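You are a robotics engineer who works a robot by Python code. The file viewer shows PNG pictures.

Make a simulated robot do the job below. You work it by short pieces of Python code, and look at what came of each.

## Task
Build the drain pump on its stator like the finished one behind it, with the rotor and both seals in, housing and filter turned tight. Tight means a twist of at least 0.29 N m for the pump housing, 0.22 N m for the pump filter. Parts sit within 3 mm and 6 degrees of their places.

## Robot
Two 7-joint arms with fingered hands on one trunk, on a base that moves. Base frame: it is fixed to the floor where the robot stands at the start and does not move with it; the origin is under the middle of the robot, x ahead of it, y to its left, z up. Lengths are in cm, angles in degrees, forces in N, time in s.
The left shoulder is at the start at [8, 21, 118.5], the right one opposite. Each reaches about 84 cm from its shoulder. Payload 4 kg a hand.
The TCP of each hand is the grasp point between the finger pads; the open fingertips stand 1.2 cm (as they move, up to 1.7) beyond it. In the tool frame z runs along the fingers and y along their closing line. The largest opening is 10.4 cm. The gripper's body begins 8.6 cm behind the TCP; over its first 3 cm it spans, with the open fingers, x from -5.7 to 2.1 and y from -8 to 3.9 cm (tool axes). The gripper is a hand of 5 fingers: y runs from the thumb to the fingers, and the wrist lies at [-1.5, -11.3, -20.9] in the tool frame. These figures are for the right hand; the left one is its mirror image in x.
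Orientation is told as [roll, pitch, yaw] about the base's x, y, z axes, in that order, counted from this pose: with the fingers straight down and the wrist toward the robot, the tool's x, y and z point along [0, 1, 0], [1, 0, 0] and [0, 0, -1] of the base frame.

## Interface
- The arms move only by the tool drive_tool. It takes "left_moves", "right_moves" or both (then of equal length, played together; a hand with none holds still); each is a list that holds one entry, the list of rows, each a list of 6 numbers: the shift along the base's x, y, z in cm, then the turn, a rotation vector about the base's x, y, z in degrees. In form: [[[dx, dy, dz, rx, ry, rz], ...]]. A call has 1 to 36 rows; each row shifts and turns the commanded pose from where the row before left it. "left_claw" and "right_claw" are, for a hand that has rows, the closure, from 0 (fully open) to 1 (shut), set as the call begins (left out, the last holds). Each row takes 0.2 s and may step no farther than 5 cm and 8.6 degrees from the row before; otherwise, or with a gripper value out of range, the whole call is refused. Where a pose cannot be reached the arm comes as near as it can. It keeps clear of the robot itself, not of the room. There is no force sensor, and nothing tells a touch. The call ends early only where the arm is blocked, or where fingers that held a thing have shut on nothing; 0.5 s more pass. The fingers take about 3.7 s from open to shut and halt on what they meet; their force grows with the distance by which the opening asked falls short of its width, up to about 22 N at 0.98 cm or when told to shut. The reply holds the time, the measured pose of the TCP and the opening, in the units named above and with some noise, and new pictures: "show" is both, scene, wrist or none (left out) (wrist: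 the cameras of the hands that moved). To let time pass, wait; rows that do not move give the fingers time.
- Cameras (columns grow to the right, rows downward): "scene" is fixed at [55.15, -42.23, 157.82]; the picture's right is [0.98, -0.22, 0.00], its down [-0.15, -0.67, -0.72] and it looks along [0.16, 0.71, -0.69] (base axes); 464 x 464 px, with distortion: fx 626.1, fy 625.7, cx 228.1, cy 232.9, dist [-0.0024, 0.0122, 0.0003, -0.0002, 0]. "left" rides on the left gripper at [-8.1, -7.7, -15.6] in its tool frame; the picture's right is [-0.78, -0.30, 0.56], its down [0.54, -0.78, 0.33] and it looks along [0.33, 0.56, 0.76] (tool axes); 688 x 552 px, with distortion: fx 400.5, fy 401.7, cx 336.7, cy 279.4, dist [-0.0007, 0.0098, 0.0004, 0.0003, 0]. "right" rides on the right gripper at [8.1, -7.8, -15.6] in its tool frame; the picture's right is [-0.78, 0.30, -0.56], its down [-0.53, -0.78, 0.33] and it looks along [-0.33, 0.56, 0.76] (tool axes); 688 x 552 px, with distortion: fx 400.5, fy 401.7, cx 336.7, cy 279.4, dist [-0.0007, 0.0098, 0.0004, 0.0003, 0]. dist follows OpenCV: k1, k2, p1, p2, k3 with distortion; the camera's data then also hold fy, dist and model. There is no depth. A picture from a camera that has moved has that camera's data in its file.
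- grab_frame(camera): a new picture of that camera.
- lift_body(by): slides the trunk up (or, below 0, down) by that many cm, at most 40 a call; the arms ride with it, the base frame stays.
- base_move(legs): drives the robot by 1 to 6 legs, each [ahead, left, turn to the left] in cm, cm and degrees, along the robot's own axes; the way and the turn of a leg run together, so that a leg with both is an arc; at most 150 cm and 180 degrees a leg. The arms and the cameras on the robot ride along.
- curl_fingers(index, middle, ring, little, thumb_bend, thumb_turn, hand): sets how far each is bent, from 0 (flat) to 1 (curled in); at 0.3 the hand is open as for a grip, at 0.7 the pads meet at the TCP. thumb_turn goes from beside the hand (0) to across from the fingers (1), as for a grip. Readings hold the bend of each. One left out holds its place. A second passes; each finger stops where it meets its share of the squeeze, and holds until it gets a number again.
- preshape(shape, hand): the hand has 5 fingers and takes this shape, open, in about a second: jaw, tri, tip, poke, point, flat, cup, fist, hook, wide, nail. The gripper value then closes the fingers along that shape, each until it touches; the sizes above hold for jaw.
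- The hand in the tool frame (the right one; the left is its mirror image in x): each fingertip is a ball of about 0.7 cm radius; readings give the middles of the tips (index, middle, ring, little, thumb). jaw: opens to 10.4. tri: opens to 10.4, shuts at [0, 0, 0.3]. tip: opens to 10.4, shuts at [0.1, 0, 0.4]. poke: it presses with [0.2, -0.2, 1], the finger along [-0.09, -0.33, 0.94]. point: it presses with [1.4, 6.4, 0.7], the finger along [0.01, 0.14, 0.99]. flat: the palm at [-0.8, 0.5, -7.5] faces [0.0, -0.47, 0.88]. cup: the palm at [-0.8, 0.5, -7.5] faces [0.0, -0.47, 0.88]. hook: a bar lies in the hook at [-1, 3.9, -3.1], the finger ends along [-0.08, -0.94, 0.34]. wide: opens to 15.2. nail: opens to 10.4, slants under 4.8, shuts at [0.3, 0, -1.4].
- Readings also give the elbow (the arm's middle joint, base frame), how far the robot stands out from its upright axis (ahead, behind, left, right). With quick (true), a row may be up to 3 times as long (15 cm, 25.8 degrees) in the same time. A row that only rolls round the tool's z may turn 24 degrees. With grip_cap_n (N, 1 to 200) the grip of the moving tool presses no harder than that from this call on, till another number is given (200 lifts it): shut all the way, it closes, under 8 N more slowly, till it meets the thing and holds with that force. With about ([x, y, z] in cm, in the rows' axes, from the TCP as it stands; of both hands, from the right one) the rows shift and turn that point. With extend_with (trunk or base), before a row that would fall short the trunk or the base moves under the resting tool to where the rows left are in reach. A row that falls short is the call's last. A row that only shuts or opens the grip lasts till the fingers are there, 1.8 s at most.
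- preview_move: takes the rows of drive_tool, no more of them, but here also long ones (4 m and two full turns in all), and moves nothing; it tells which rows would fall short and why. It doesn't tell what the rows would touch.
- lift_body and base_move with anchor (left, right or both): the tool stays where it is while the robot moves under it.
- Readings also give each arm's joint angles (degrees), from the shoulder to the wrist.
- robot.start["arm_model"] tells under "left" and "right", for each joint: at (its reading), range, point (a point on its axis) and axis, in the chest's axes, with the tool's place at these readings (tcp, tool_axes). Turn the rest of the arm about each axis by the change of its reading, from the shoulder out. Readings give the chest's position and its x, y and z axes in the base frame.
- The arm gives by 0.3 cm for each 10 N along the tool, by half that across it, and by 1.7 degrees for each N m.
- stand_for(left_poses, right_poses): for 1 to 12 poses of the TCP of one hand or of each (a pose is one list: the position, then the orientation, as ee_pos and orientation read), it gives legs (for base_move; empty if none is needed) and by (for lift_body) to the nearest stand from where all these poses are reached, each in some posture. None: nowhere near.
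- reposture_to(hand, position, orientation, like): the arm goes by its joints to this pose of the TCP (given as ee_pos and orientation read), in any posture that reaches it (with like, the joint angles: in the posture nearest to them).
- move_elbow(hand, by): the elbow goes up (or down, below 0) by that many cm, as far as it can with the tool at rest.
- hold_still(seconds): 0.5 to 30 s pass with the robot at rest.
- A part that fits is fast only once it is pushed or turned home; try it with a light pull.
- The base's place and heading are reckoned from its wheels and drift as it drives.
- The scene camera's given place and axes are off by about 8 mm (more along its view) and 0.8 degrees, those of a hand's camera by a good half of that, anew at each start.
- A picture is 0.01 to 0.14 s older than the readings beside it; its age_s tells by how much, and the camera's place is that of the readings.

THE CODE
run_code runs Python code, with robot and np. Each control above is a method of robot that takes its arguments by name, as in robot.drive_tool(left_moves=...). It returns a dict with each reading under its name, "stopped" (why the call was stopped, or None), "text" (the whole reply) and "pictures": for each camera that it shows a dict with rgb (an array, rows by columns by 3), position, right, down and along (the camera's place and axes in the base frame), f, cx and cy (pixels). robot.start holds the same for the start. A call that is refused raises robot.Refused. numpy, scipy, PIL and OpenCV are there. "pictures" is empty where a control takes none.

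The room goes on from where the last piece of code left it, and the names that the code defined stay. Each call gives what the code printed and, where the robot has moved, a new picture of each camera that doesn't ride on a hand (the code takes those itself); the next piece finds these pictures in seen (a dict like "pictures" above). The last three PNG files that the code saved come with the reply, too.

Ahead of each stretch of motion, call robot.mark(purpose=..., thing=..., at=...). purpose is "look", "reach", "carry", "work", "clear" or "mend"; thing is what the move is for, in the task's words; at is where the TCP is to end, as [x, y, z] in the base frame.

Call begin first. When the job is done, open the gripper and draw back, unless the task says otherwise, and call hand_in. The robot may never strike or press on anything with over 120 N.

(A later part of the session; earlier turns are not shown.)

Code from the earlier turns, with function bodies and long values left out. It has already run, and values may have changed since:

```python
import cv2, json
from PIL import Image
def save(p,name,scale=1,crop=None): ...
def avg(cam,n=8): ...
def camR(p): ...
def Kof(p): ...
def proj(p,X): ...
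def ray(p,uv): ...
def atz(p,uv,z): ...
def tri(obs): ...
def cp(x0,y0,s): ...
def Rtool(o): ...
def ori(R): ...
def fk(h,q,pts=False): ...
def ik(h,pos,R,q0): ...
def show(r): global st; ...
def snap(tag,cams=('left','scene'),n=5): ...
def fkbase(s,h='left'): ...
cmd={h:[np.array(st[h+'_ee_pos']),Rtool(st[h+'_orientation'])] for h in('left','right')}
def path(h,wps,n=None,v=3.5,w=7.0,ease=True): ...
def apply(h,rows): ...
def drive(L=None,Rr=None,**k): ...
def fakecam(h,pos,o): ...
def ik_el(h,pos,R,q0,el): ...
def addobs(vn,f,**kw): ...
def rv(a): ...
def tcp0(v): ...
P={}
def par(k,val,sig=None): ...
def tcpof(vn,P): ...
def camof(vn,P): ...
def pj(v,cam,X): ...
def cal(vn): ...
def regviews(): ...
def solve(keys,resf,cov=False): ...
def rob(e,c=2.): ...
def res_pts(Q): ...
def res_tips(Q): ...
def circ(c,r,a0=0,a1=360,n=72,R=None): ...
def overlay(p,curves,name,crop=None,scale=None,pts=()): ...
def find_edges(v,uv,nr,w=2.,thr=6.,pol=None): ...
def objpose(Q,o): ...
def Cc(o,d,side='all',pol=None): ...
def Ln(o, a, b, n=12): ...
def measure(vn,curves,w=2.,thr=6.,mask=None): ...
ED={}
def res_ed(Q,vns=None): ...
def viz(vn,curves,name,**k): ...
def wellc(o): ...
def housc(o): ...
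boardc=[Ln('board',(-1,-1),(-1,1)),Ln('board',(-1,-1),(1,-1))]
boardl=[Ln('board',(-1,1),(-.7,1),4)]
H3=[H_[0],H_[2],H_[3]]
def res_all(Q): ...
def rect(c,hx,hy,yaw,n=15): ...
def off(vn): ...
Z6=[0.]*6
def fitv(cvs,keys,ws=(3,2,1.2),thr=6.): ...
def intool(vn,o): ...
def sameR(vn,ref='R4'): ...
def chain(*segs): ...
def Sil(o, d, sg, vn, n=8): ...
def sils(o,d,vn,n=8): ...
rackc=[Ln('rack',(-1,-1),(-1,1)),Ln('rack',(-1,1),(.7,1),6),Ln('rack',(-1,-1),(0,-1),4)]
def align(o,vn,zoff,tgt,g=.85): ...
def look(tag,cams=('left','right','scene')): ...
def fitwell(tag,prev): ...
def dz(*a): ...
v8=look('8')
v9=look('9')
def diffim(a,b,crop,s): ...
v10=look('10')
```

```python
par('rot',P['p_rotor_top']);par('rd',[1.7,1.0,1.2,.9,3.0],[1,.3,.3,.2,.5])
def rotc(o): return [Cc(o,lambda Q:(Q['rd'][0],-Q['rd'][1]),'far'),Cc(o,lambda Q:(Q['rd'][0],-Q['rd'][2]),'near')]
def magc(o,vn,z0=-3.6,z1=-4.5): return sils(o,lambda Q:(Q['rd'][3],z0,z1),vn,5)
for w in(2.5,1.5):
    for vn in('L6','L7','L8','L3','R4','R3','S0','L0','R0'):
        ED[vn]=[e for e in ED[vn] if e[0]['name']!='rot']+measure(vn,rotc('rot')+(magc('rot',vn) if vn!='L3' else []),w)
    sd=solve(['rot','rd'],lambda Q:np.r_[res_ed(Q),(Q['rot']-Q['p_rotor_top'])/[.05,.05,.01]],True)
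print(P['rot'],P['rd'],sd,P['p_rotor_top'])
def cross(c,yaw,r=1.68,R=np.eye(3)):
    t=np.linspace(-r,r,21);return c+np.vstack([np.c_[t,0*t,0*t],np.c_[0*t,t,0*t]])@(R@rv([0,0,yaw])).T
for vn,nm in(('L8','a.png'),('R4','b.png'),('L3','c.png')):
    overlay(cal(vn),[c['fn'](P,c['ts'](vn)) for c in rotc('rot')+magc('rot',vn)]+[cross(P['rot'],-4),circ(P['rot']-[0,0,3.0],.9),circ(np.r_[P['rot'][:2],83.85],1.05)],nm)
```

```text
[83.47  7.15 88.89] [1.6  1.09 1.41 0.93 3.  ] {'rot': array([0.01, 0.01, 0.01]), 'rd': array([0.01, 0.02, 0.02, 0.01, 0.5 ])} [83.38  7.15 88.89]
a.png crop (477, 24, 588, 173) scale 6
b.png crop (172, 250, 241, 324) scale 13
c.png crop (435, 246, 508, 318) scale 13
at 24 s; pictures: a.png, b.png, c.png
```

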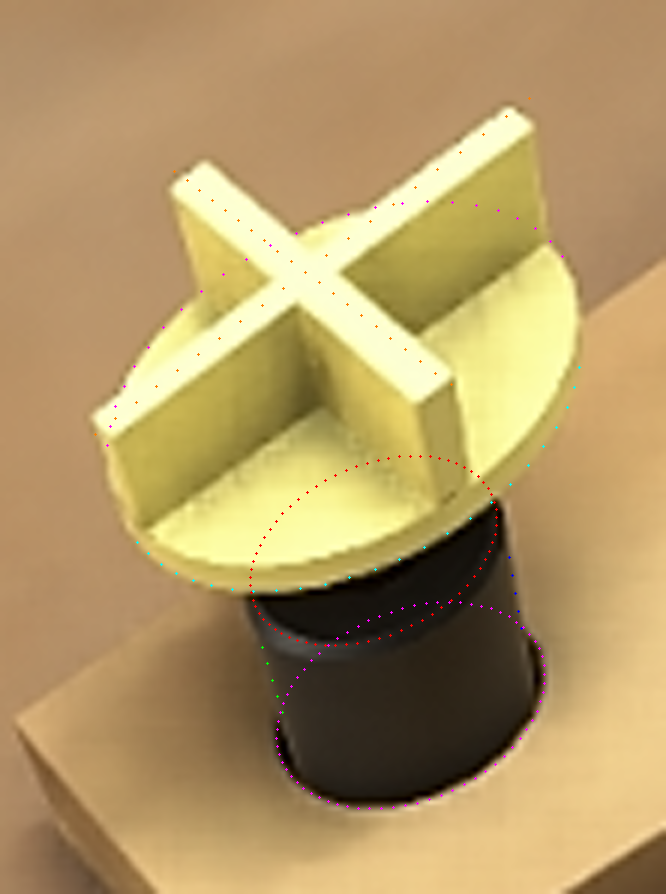

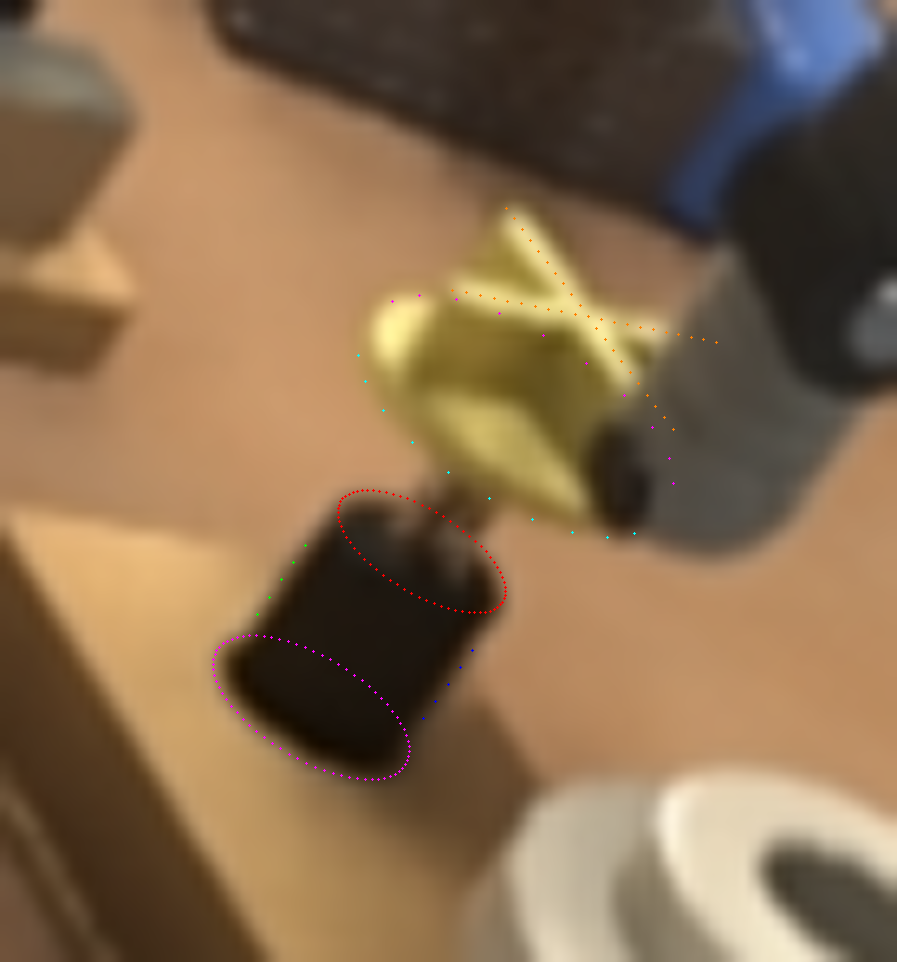

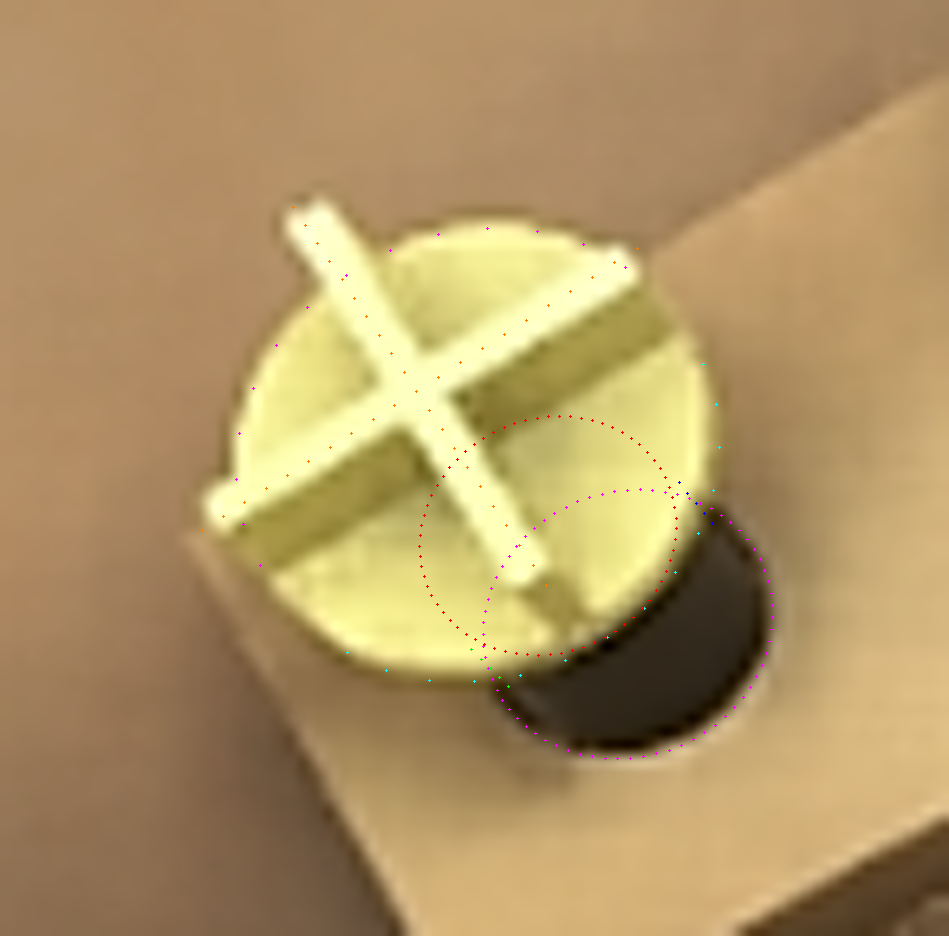

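```python
robot.mark(purpose='carry',thing='rotor well: set it on its seat',at=[78.8,20.8,87.55])
r=drive(dz(-.28))
robot.mark(purpose='reach',thing='rotor',at=[83.5,7.15,88])
OFFR=np.array([-.18,-.08,-.03]);c0=cmd['left'][0].copy()
tg=np.r_[P['rot'][:2],91.3]-OFFR
rows=[Z6]+chain(([(c0+[0,0,.1],None)],dict(n=2,ease=False)),([(c0+[0,0,4.5],None),(c0+[.5,-2,5.8],None),(tg+[-.5,2,1.8],[0,0,-5]),(tg,None)],dict(v=2.8)))
print(len(rows))
r=drive(rows,left_claw=.3)
v12=look('12')
save(v12['left'],'a.png',2)
```

```text
t 24.9 stopped None | L [78.81, 20.88, 87.64] [-1.2, -0.3, -6.1] w 4.48 q [62.2, 48.2, -95.7, 92.5, 28.9, -54.5, 34.4]
   cmd [78.98 20.86 87.56] [-1.16 -0.34 -6.  ] meas-cmd [-0.17  0.02  0.08] fk-cmd [-0.35 -0.07  0.23] 
   tips [[-0.97, 3.14, 0.41], [0.85, 3.13, 0.48], [2.54, -0.39, -6.61], [3.7, -0.48, -7.09], [0.06, -3.39, 0.32]] [0.51, 0.52, 1.0, 1.0, 0.56, 1.0]
13
t 28.7 stopped None | L [83.49, 7.15, 91.24] [-0.2, -0.1, -5.0] w 7.33 q [28.6, 53.6, -83.1, 82.8, 24.6, -66.5, 52.4]
   cmd [83.65  7.23 91.33] [ 0.  0. -5.] meas-cmd [-0.16 -0.08 -0.09] fk-cmd [-0.38 -0.14  0.06] 
   tips [[-0.75, 4.4, 0.35], [0.95, 4.32, 0.44], [2.54, -0.74, -5.59], [3.57, -0.79, -6.26], [0.1, -4.35, 0.33]] [0.42, 0.42, 0.95, 0.96, 0.41, 0.99]
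at 29 s; pictures: scene, a.png
```

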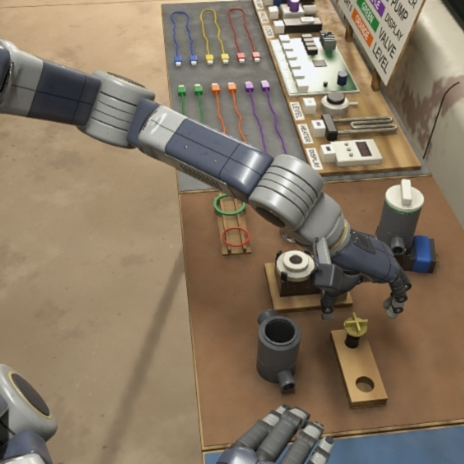

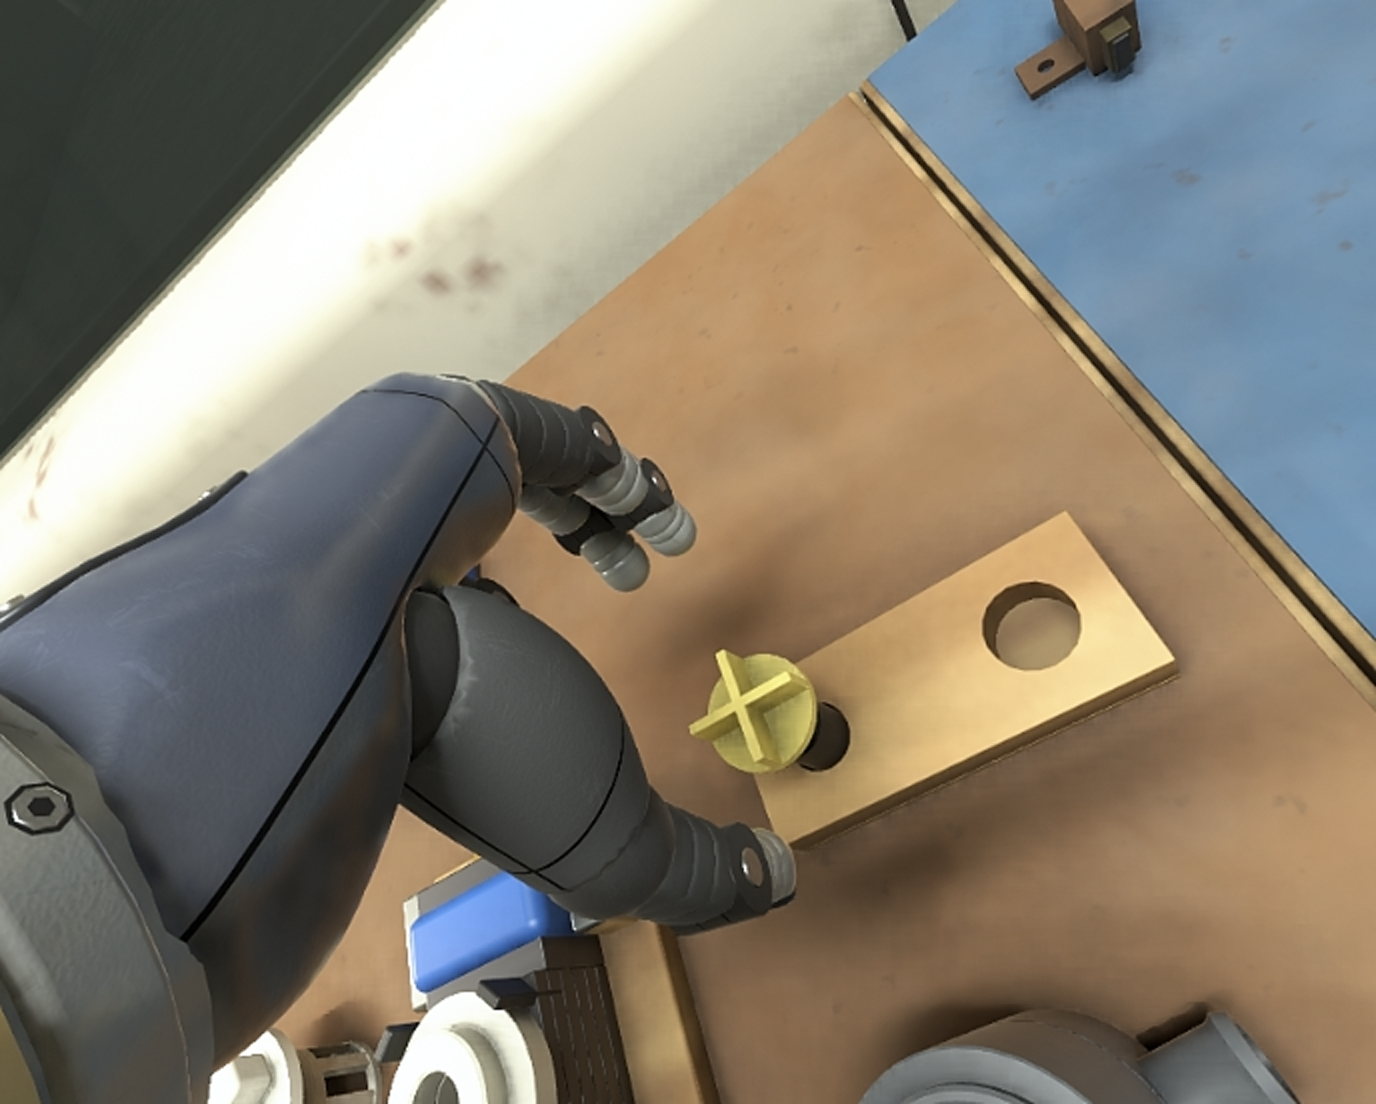

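```python
def Seg(o,fa,fb,n=5,yaw=None):
    def fn(Q,t):
        c,R=objpose(Q,o)
        if yaw:R=R@rv([0,0,Q[yaw][0]])
        return c+(np.array(fa(Q))[None]*(1-t[:,None])+np.array(fb(Q))[None]*t[:,None])@R.T
    return dict(fn=fn,ts=lambda vn:np.linspace(0,1,n),pol=None,name=o)
par('vw',[.14],[.03])
def vanec(o,yaw):
    out=[]
    for k in range(4):
        Zk=rv([0,0,90*k])
        for s in(1,-1): out.append(Seg(o,lambda Q,Zk=Zk,s=s:Zk@[.45,s*Q['vw'][0],0],lambda Q,Zk=Zk,s=s:Zk@[1.4,s*Q['vw'][0],0],4,yaw))
    return out
par('r12',np.r_[P['rot'],0,0]);par('y12',[-4])
def wellR(o):return wellc(o)[:2]+[Cc(o,lambda Q:(Q['wd'][3],-Q['wd'][2]),'near')]+wellc(o)[3:]
par('ws',P['w8'][:3]);RS=H3+boardc[:1]+boardl+rackc
fitv({'L12':rotc('r12')+vanec('r12','y12')+rackc+[Ln('rack',(0,-1),(.7,-1),4)]+wellc('ws')+boardc[1:],'R12':rotc('r12')+magc('r12','R12')+RS+wellR('ws'),'S12':rotc('r12')+magc('r12','S12')+wellc('ws')},['r12','y12','vw','ws','rd'])
print(off('L12'),P['ws']-P['stat'])
c,Ro=objpose(P,'r12');dc=c+Ro@[0,0,-1.25];print(dc)
viz('L12',rotc('r12')+vanec('r12','y12'),'a.png');
```

```text
r12 [83.44  7.13 88.9   0.12 -0.13] +- [0.03 0.03 0.05 0.68 0.72]
y12 [-6.06] +- [0.37]
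vw [0.14] +- [0.01]
ws [78.82 20.75 88.46] +- [0.02 0.03 0.03]
rd [1.59 1.06 1.4  0.92 3.  ] +- [0.02 0.06 0.04 0.02 0.5 ]
v_L12 [-0.    0.02  0.02 -0.    0.   -0.02] +- [0.01 0.01 0.02 0.06 0.07 0.05]
v_R12 [ 0.   -0.02 -0.03  0.02  0.03 -0.01] +- [0.02 0.02 0.02 0.04 0.04 0.04]
{'L12': 0.19, 'R12': 0.23, 'S12': 0.2}
[-0.22 -0.09 -0.13] [-0.02  0.05  1.77]
[83.45  7.13 87.65]
a.png crop (331, 311, 422, 401) scale 10
at 29 s; pictures: a.png
```

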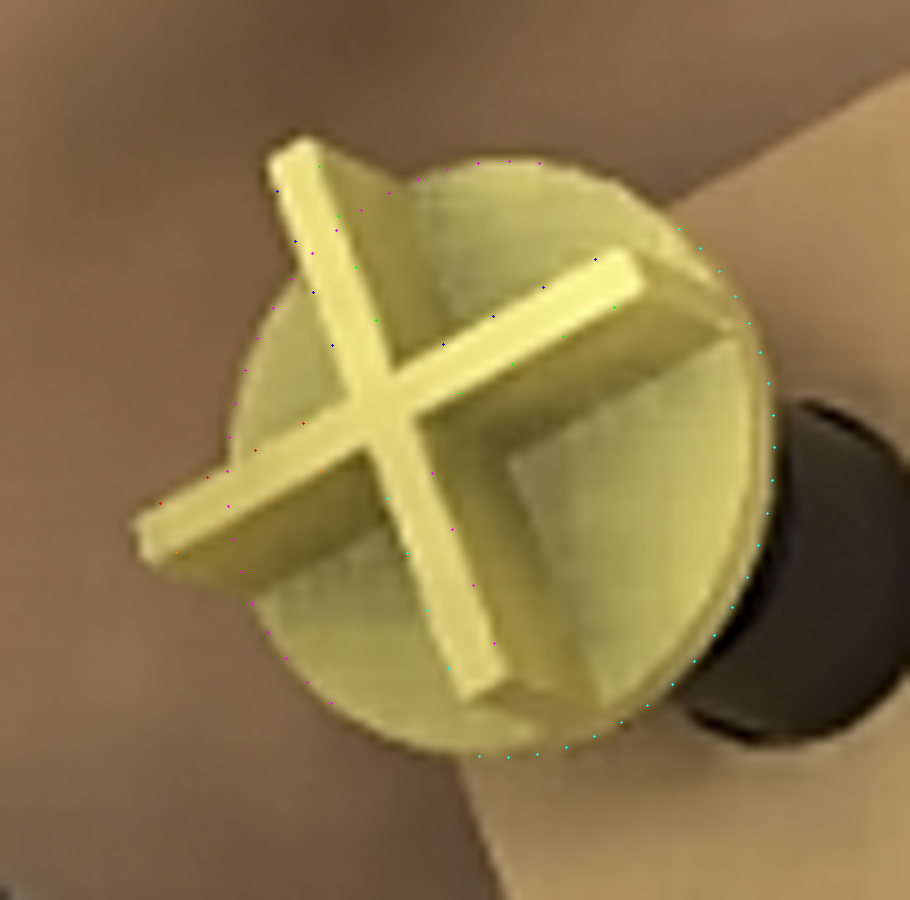

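```python
r=drive(path('left',[(dc+[0,0.03,.37]-off('L12')*[1,1,.7],[0,0,-6])],n=5),left_claw=.57)
r=drive([Z6],left_claw=1,grip_cap_n=7)
v13=look('13')
def fitrot(tag,init,stat,yaw0=-6):
    o='r'+tag;par(o,init);par('y'+tag,[yaw0],[10])
    fitv({'L'+tag:rotc(o)[1:]+vanec(o,'y'+tag)+stat,'R'+tag:rotc(o)[1:]+magc(o,'R'+tag,-3.4,-4.8 if tag=='13' else -6)+RS,'S'+tag:rotc(o)[1:]+magc(o,'S'+tag,-3.6,-4.8 if tag=='13' else -6)},[o,'y'+tag])
    print('intool',intool('L'+tag,o),'off',off('L'+tag))
    viz('L'+tag,rotc(o)+vanec(o,'y'+tag)+magc(o,'L'+tag,-4,-6),'a.png',crop=(280,270,450,440));viz('R'+tag,rotc(o)+vanec(o,'y'+tag)+magc(o,'R'+tag,-3.4,-6.4),'b.png')
fitrot('13',P['r12'],rackc+[Ln('rack',(0,-1),(.7,-1),4)]+boardc[1:])
```

```text
t 30.2 stopped None | L [83.42, 7.25, 88.12] [-0.4, 0.0, -6.1] w 4.44 q [28.8, 50.7, -84.4, 79.1, 22.6, -61.4, 51.2]
   cmd [83.67  7.25 88.11] [ 0.  0. -6.] meas-cmd [-0.25 -0.    0.01] fk-cmd [-0.27 -0.09  0.2 ] 
   tips [[-0.89, 3.05, 0.37], [0.92, 2.95, 0.52], [2.54, -0.74, -5.59], [3.57, -0.79, -6.26], [-0.01, -3.13, 0.29]] [0.53, 0.53, 0.95, 0.96, 0.53, 1.0]
t 31.7 stopped None | L [83.55, 7.07, 88.15] [-0.4, -0.1, -6.1] w 2.59 q [28.7, 50.7, -84.4, 79.1, 22.5, -61.5, 51.2]
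   cmd [83.67  7.25 88.11] [ 0.  0. -6.] meas-cmd [-0.12 -0.18  0.04] fk-cmd [-0.27 -0.13  0.19] 
   tips [[-0.87, 2.05, 0.35], [0.96, 2.01, 0.36], [2.48, -0.68, -5.89], [3.63, -0.85, -6.44], [-0.05, -1.95, 0.31]] [0.59, 0.6, 0.98, 0.98, 0.6, 1.0]
r13 [83.6   7.08 88.78 -0.45  1.28] +- [0.06 0.05 0.1  0.78 0.86]
y13 [-6.67] +- [0.51]
v_L13 [ 0.01  0.03 -0.04  0.   -0.   -0.01] +- [0.01 0.01 0.03 0.07 0.07 0.06]
v_R13 [ 0.   -0.02 -0.04  0.01  0.04 -0.01] +- [0.02 0.02 0.02 0.04 0.04 0.04]
{'L13': 0.24, 'R13': 0.23, 'S13': 0.31}
intool [-0.08  0.13 -0.74] off [-0.19 -0.08 -0.07]
a.png crop (280, 270, 450, 440) scale 5
b.png crop (168, 252, 241, 331) scale 12
at 32 s; pictures: scene, a.png, b.png
```

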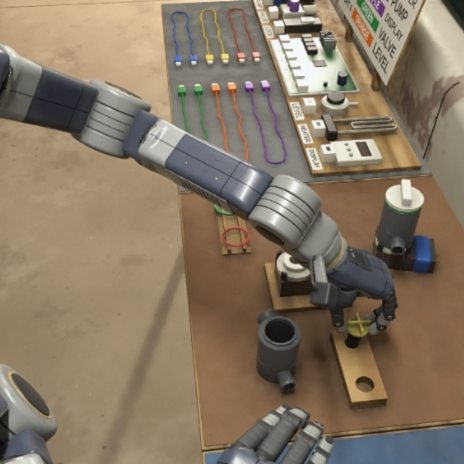

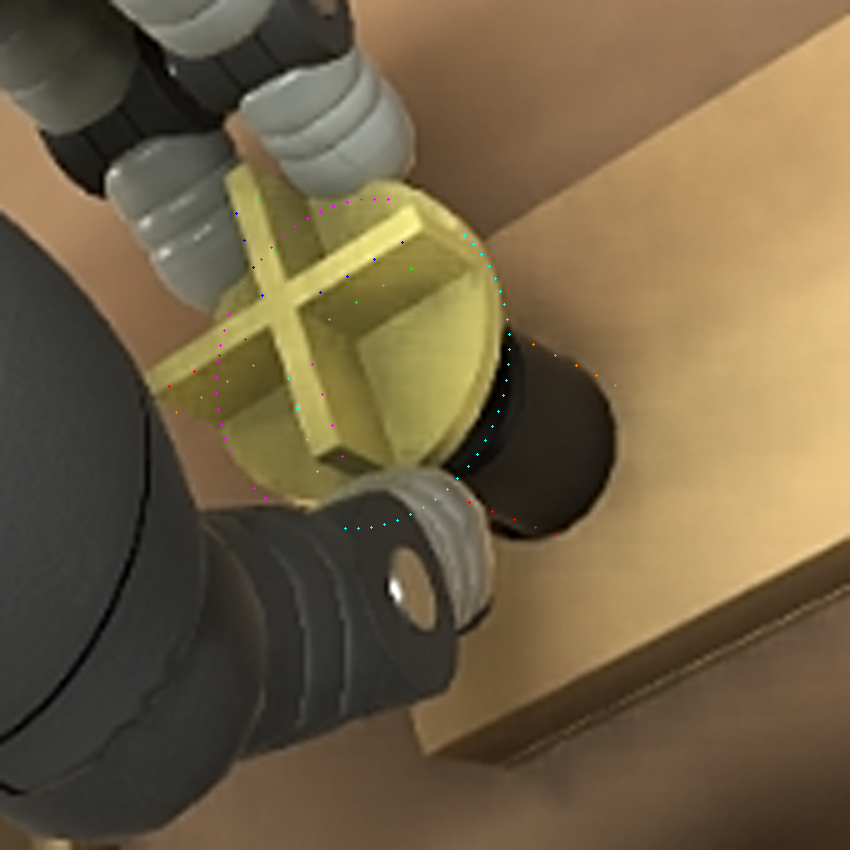

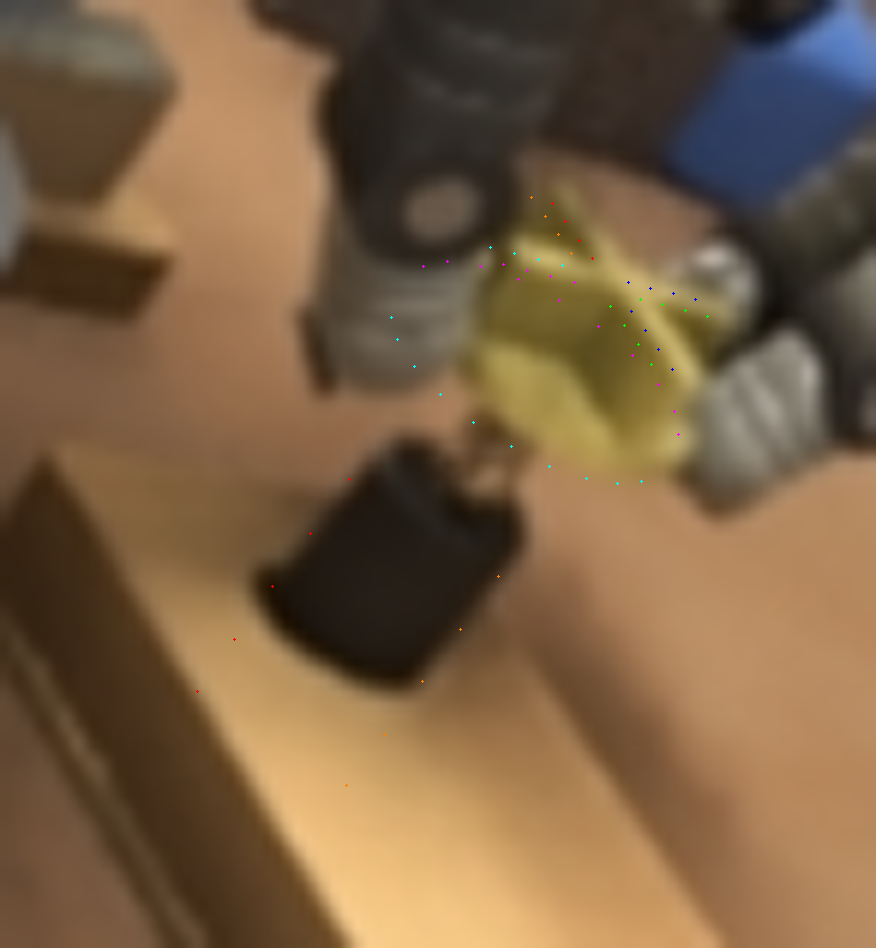

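```python
X,e=tri([(cal('L13'),cp(280,270,5)(281,303)),(cal('R13'),cp(168,252,12)(618,283))]);print(X,e)
fitrot('13',np.r_[X,0,3.],rackc+[Ln('rack',(0,-1),(.7,-1),4)]+boardc[1:])
```

```text
[83.81  7.02 88.83] [[-0.2, 0.6], [0.2, 0.1]]
r13 [83.78  6.97 88.94  1.29  3.31] +- [0.03 0.03 0.05 0.55 0.64]
y13 [-5.59] +- [0.38]
v_L13 [ 0.01  0.03 -0.04  0.01 -0.   -0.01] +- [0.01 0.01 0.03 0.07 0.07 0.06]
v_R13 [ 0.   -0.02 -0.04  0.01  0.03 -0.01] +- [0.02 0.02 0.02 0.04 0.04 0.04]
{'L13': 0.13, 'R13': 0.23, 'S13': 0.23}
intool [-0.17  0.31 -0.9 ] off [-0.19 -0.09 -0.07]
a.png crop (280, 270, 450, 440) scale 5
b.png crop (169, 252, 243, 330) scale 12
at 32 s; pictures: a.png, b.png
```

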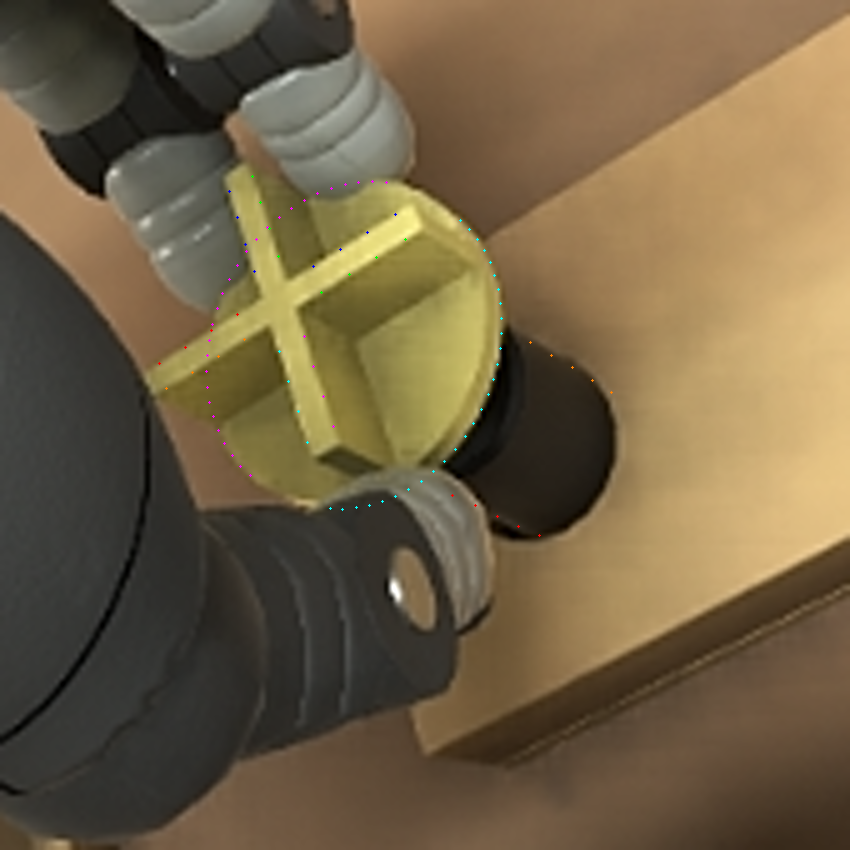

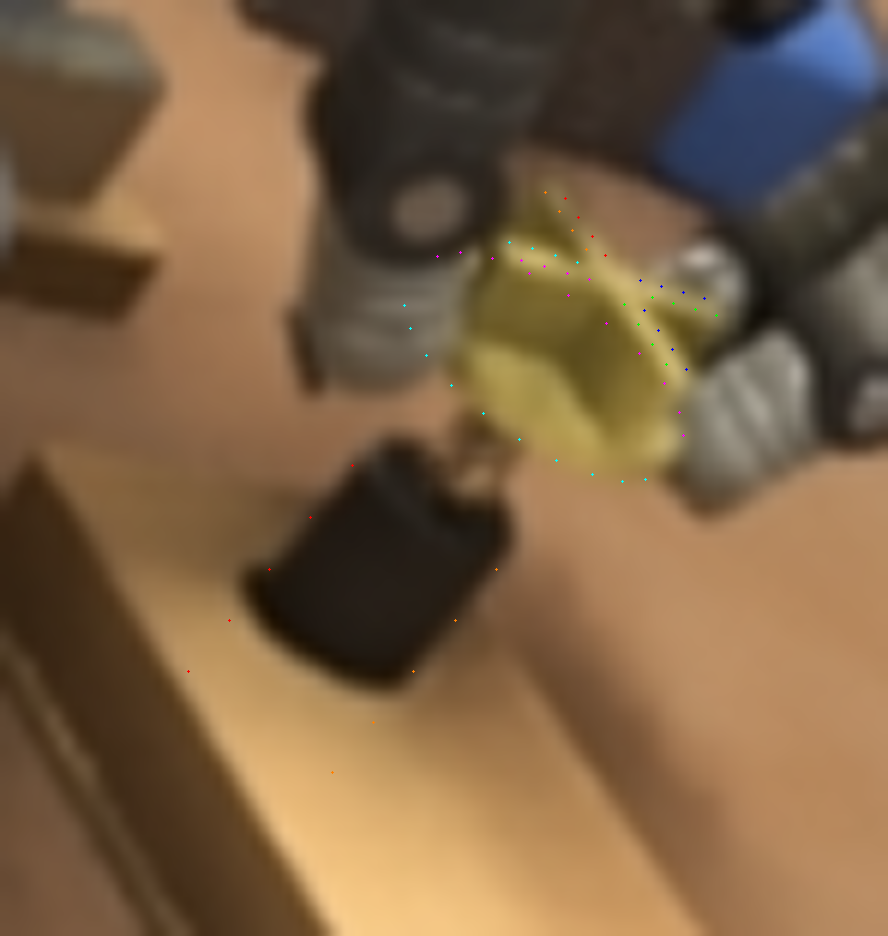

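```python
robot.mark(purpose='carry',thing='rotor into the well',at=[78.5,20.9,89.5])
c0=cmd['left'][0].copy();ax=objpose(P,'r13')[1][:,2]
p1,R1=align('r13','L13',-6.6,P['ws']+[0,0,1.1],g=1)
rows=chain(([(c0+ax*2.4,None)],dict(n=3,ease=False)),([(c0+[-.5,2,6],None),(p1+[1.5,-4.5,1.2],R1),(p1+[.2,-.6,1.0],None)],dict(v=2.3,ease=False)),([(p1,None)],dict(n=2,ease=False)))
r=drive(rows)
v14=look('14')
def carried(o,vn0,vn1):
    p0,R0_=tcpof(vn0,P);p,R=tcpof(vn1,P);c,Ro=objpose(P,o);D=R@R0_.T;a=D@Ro[:,2]
    return np.r_[p+D@(c-p0),np.degrees(-a[1]),np.degrees(a[0])]
fitrot('14',carried('r13','L13','L14'),rackc+boardc+wellc('ws'))
c,Ro=objpose(P,'r14');print(c+Ro@[0,0,-6.5]-P['ws'])
viz('L14',magc('r14','L14',-4,-6)+wellc('ws')+[Cc('r14',lambda Q:(.9,-6.3),'near')],'c.png');
```

```text
t 34.8 stopped None | L [78.64, 21.06, 95.25] [-1.0, -3.4, -5.9] w 2.5 q [63.1, 53.7, -90.3, 103.0, 32.5, -62.9, 35.9]
   cmd [78.77 21.01 95.31] [-0.93 -3.43 -5.97] meas-cmd [-0.13  0.05 -0.06] fk-cmd [-0.21 -0.07  0.19] 
   tips [[-0.87, 2.05, 0.35], [0.83, 1.91, 0.46], [2.47, -0.5, -6.55], [3.7, -0.52, -6.98], [-0.05, -1.95, 0.31]] [0.59, 0.61, 1.0, 1.0, 0.61, 1.0]
r14 [78.81 20.81 96.12  1.43 -0.88] +- [0.03 0.02 0.05 0.6  0.55]
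y14 [-4.92] +- [0.37]
v_L14 [ 0.01  0.08  0.04 -0.05 -0.02 -0.03] +- [0.01 0.01 0.03 0.06 0.06 0.05]
v_R14 [-0.01 -0.01 -0.03  0.01  0.04  0.01] +- [0.02 0.02 0.02 0.04 0.04 0.04]
{'L14': 0.24, 'R14': 0.25, 'S14': 0.24}
intool [-0.2   0.26 -0.84] off [-0.15  0.01 -0.05]
a.png crop (280, 270, 450, 440) scale 5
b.png crop (116, 134, 188, 215) scale 12
[0.08 0.23 1.17]
c.png crop (354, 311, 480, 437) scale 7
at 35 s; pictures: scene, a.png, b.png, c.png
```

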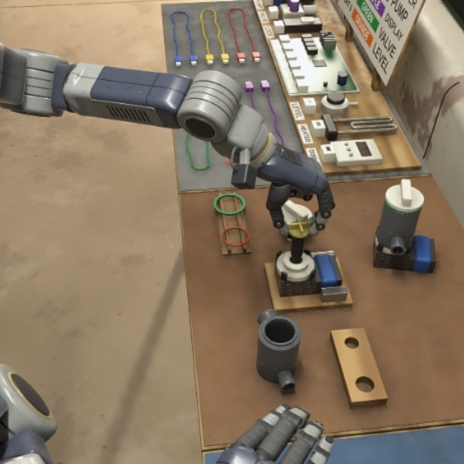

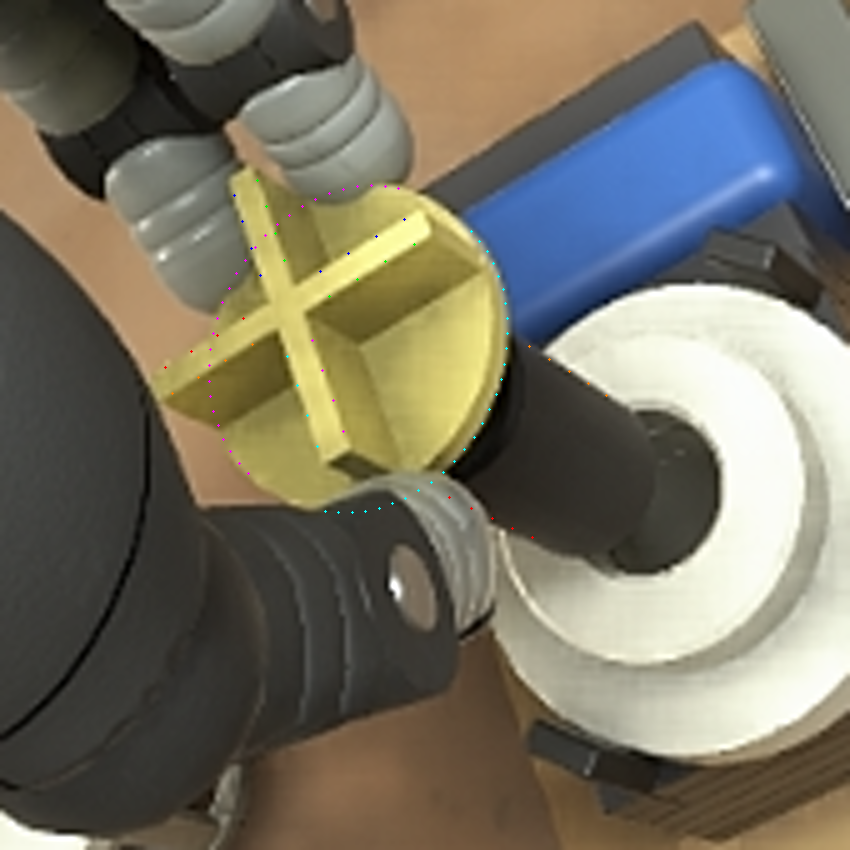

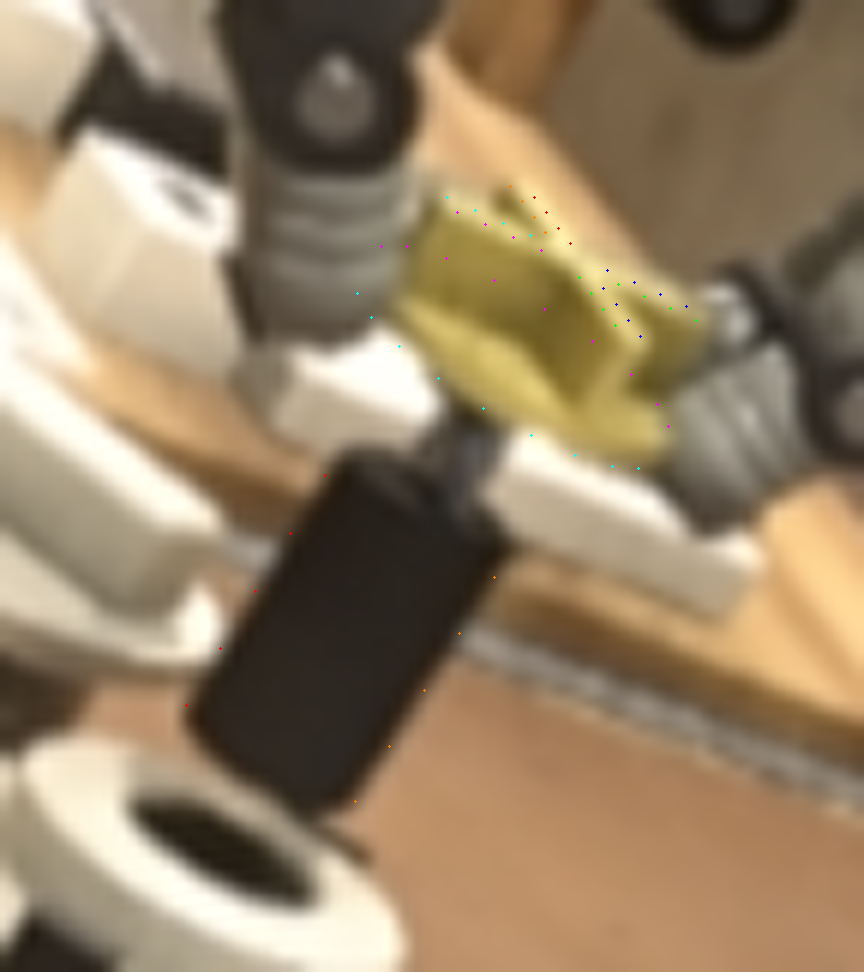

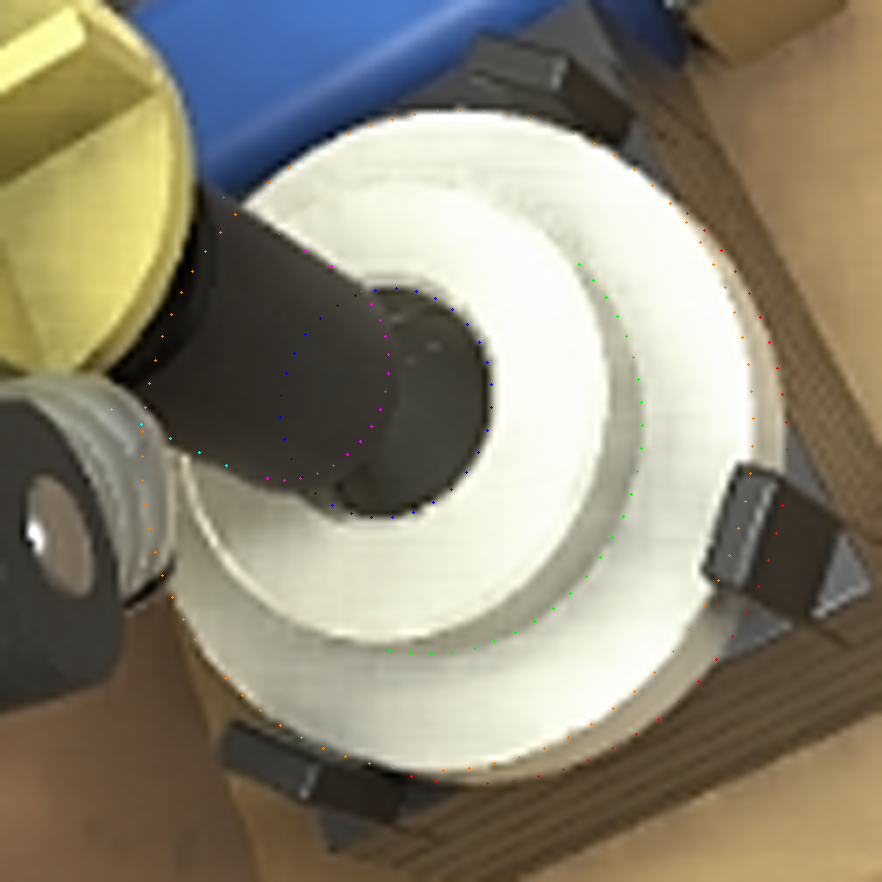

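```python
par('rl',[6.4],[.3])
def magb(o,side='near'):return [Cc(o,lambda Q:(Q['rd'][3],-Q['rl'][0]),side)]
o='r14'
P[o][3:]=[.8,-.4]
fitv({'L14':rotc(o)[1:]+vanec(o,'y14')+rackc+boardc+wellc('ws')+sils(o,lambda Q:(Q['rd'][3],-4.3,-6.1),'L14',10)+magb(o,(-88,88)),'R14':rotc(o)[1:]+sils(o,lambda Q:(Q['rd'][3],-3.4,-6.1),'R14',10)+magb(o)+RS+wellR('ws'),'S14':rotc(o)[1:]+magc(o,'S14',-3.6,-6)+wellc('ws')},[o,'y14','rl','ws'],ws=(2,1.5,1.2),thr=2.5)
c,Ro=objpose(P,'r14');print(c+Ro@[0,0,-6.5]-P['ws'])
cv_=lambda vn:magc('r14',vn,-4,-6)+wellc('ws')[:1]+magb(o,(-88,88))+rotc(o)[1:]
viz('L14',cv_('L14'),'a.png');viz('R14',cv_('R14'),'b.png');viz('S14',cv_('S14'),'c.png');
```

```text
r14 [78.82 20.78 96.12  1.25 -0.4 ] +- [0.03 0.03 0.05 0.27 0.39]
y14 [-4.91] +- [0.36]
rl [6.44] +- [0.07]
ws [78.84 20.71 88.48] +- [0.01 0.01 0.02]
v_L14 [ 0.04  0.05  0.02  0.01 -0.01 -0.04] +- [0.02 0.02 0.03 0.06 0.06 0.05]
v_R14 [-0.01 -0.   -0.03  0.01  0.04  0.  ] +- [0.02 0.02 0.02 0.04 0.04 0.03]
{'L14': 0.25, 'R14': 0.27, 'S14': 0.22}
[0.03 0.21 1.14]
a.png crop (329, 300, 438, 399) scale 9
b.png crop (110, 143, 183, 224) scale 12
c.png crop (273, 215, 323, 278) scale 15
at 35 s; pictures: a.png, b.png, c.png
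```

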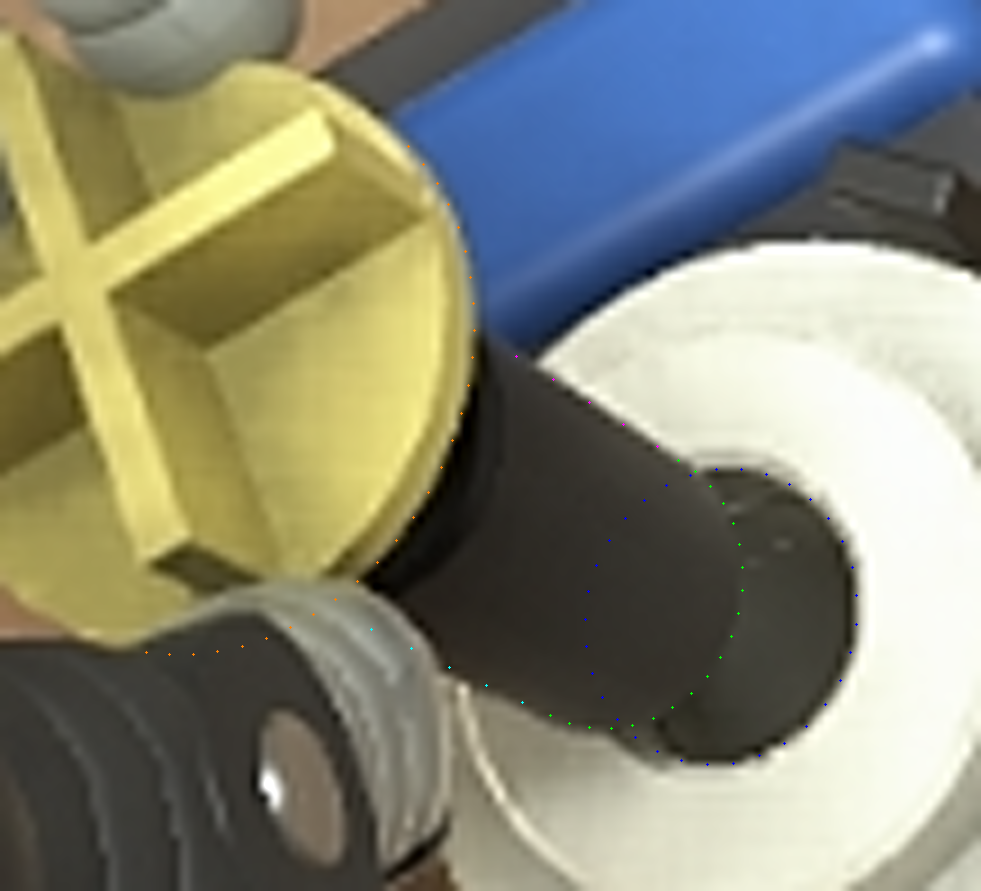

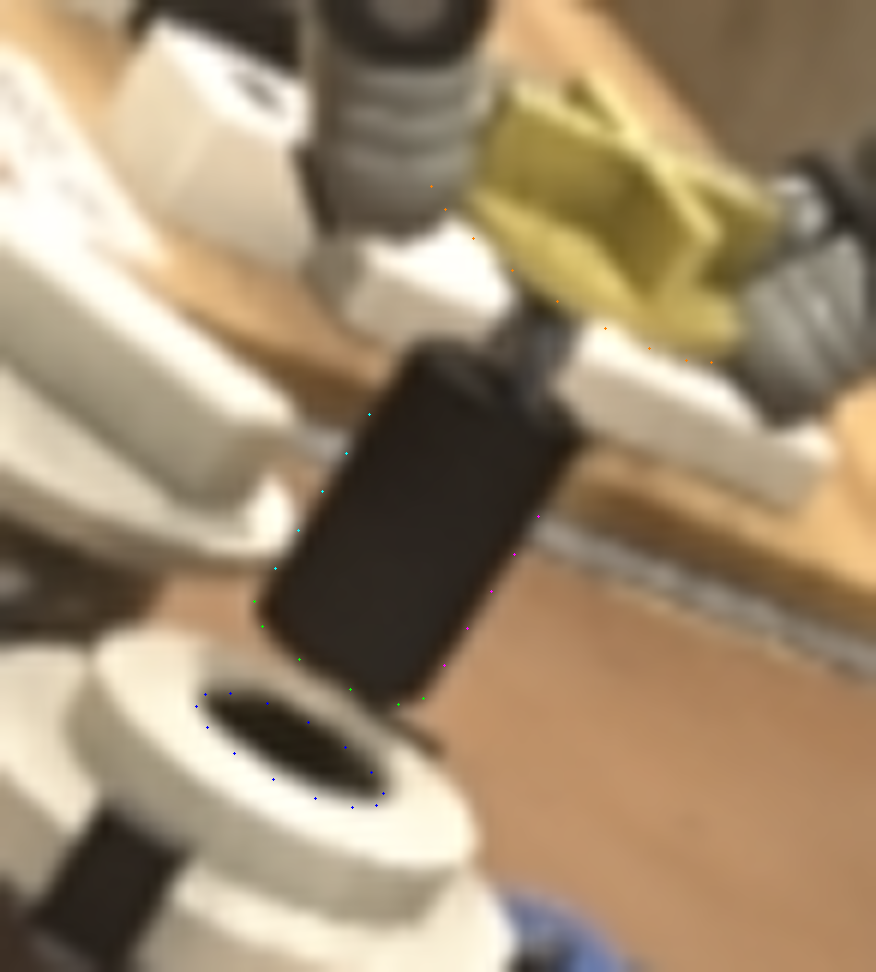

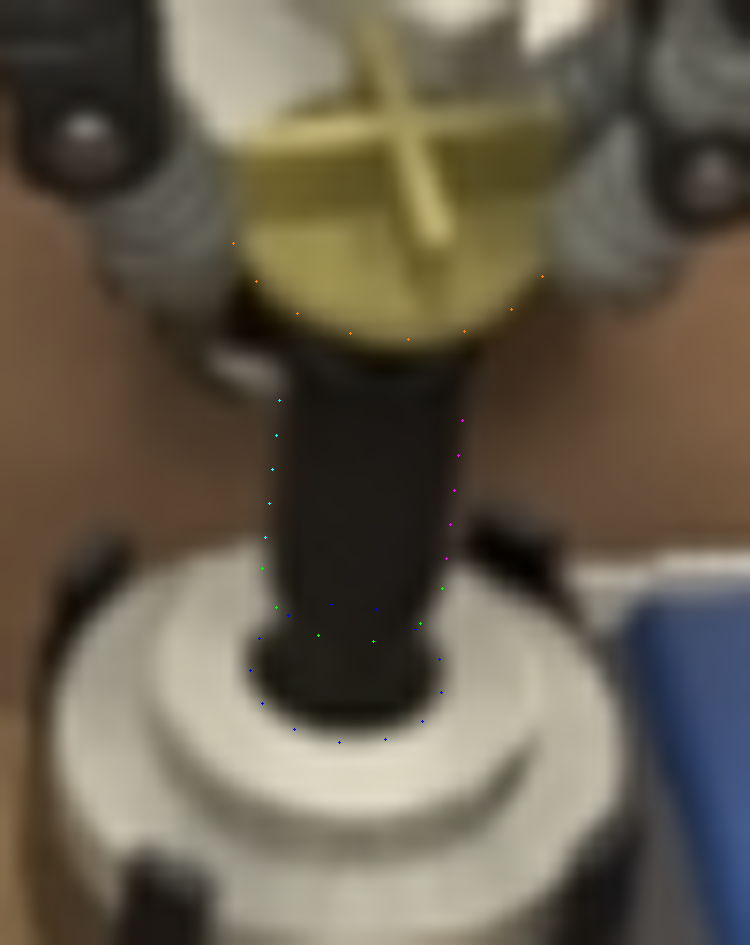

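```python
p1,R1=align('r14','L14',-6.5,P['ws']+[0,0,.5],g=1)
r=drive(chain(([(p1,R1)],dict(n=2,ease=False)),([(p1-[0,0,1.3],None)],dict(n=3,ease=False))))
v15=look('15')
def fitrot2(tag,prev,z1=None):
    o='r'+tag;par(o,carried('r'+prev,'L'+prev,'L'+tag));par('y'+tag,P['y'+prev],[10]);print('pred',P[o])
    m=lambda vn,z0:(sils(o,lambda Q:(Q['rd'][3],z0,z1),vn,8) if z1 else [])
    fitv({'L'+tag:rotc(o)[1:]+vanec(o,'y'+tag)+rackc+boardc+wellc('ws')+m('L'+tag,-4.3),'R'+tag:rotc(o)[1:]+m('R'+tag,-3.4)+RS+wellR('ws'),'S'+tag:rotc(o)[1:]+wellc('ws')},[o,'y'+tag],ws=(2,1.5,1.2),thr=4)
    print('intool',intool('L'+tag,o),'off',off('L'+tag),'rel',P[o][:3]-P['ws'])
    viz('L'+tag,rotc(o)+vanec(o,'y'+tag),'a.png',crop=(280,270,480,450));viz('R'+tag,rotc(o)+wellR('ws'),'b.png',crop=(85,140,205,250))
fitrot2('15','14',-5.3)
```

```text
t 36.3 stopped None | L [78.61, 20.83, 93.34] [-2.3, -3.0, -5.8] w 2.5 q [64.2, 51.3, -91.7, 100.7, 32.0, -59.8, 34.7]
   cmd [78.78 20.93 93.36] [-2.23 -3.16 -5.9 ] meas-cmd [-0.17 -0.1  -0.02] fk-cmd [-0.19 -0.06  0.15] 
   tips [[-0.87, 2.05, 0.35], [0.83, 1.91, 0.46], [2.47, -0.5, -6.55], [3.7, -0.52, -6.98], [-0.05, -1.95, 0.31]] [0.59, 0.61, 1.0, 1.0, 0.61, 1.0]
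pred [78.83 20.67 94.16 -0.08  0.11]
r15 [78.81 20.67 94.23  0.13 -0.56] +- [0.03 0.02 0.04 0.39 0.55]
y15 [-5.09] +- [0.35]
v_L15 [ 0.01  0.01  0.02  0.   -0.04 -0.03] +- [0.01 0.01 0.03 0.06 0.06 0.04]
v_R15 [-0.01 -0.   -0.03  0.01  0.05  0.  ] +- [0.02 0.02 0.02 0.03 0.04 0.03]
{'L15': 0.25, 'R15': 0.25, 'S15': 0.25}
intool [-0.23  0.23 -0.92] off [-0.13 -0.05 -0.07] rel [-0.03 -0.05  5.74]
a.png crop (280, 270, 480, 450) scale 5
b.png crop (85, 140, 205, 250) scale 8
at 36 s; pictures: scene, a.png, b.png
```

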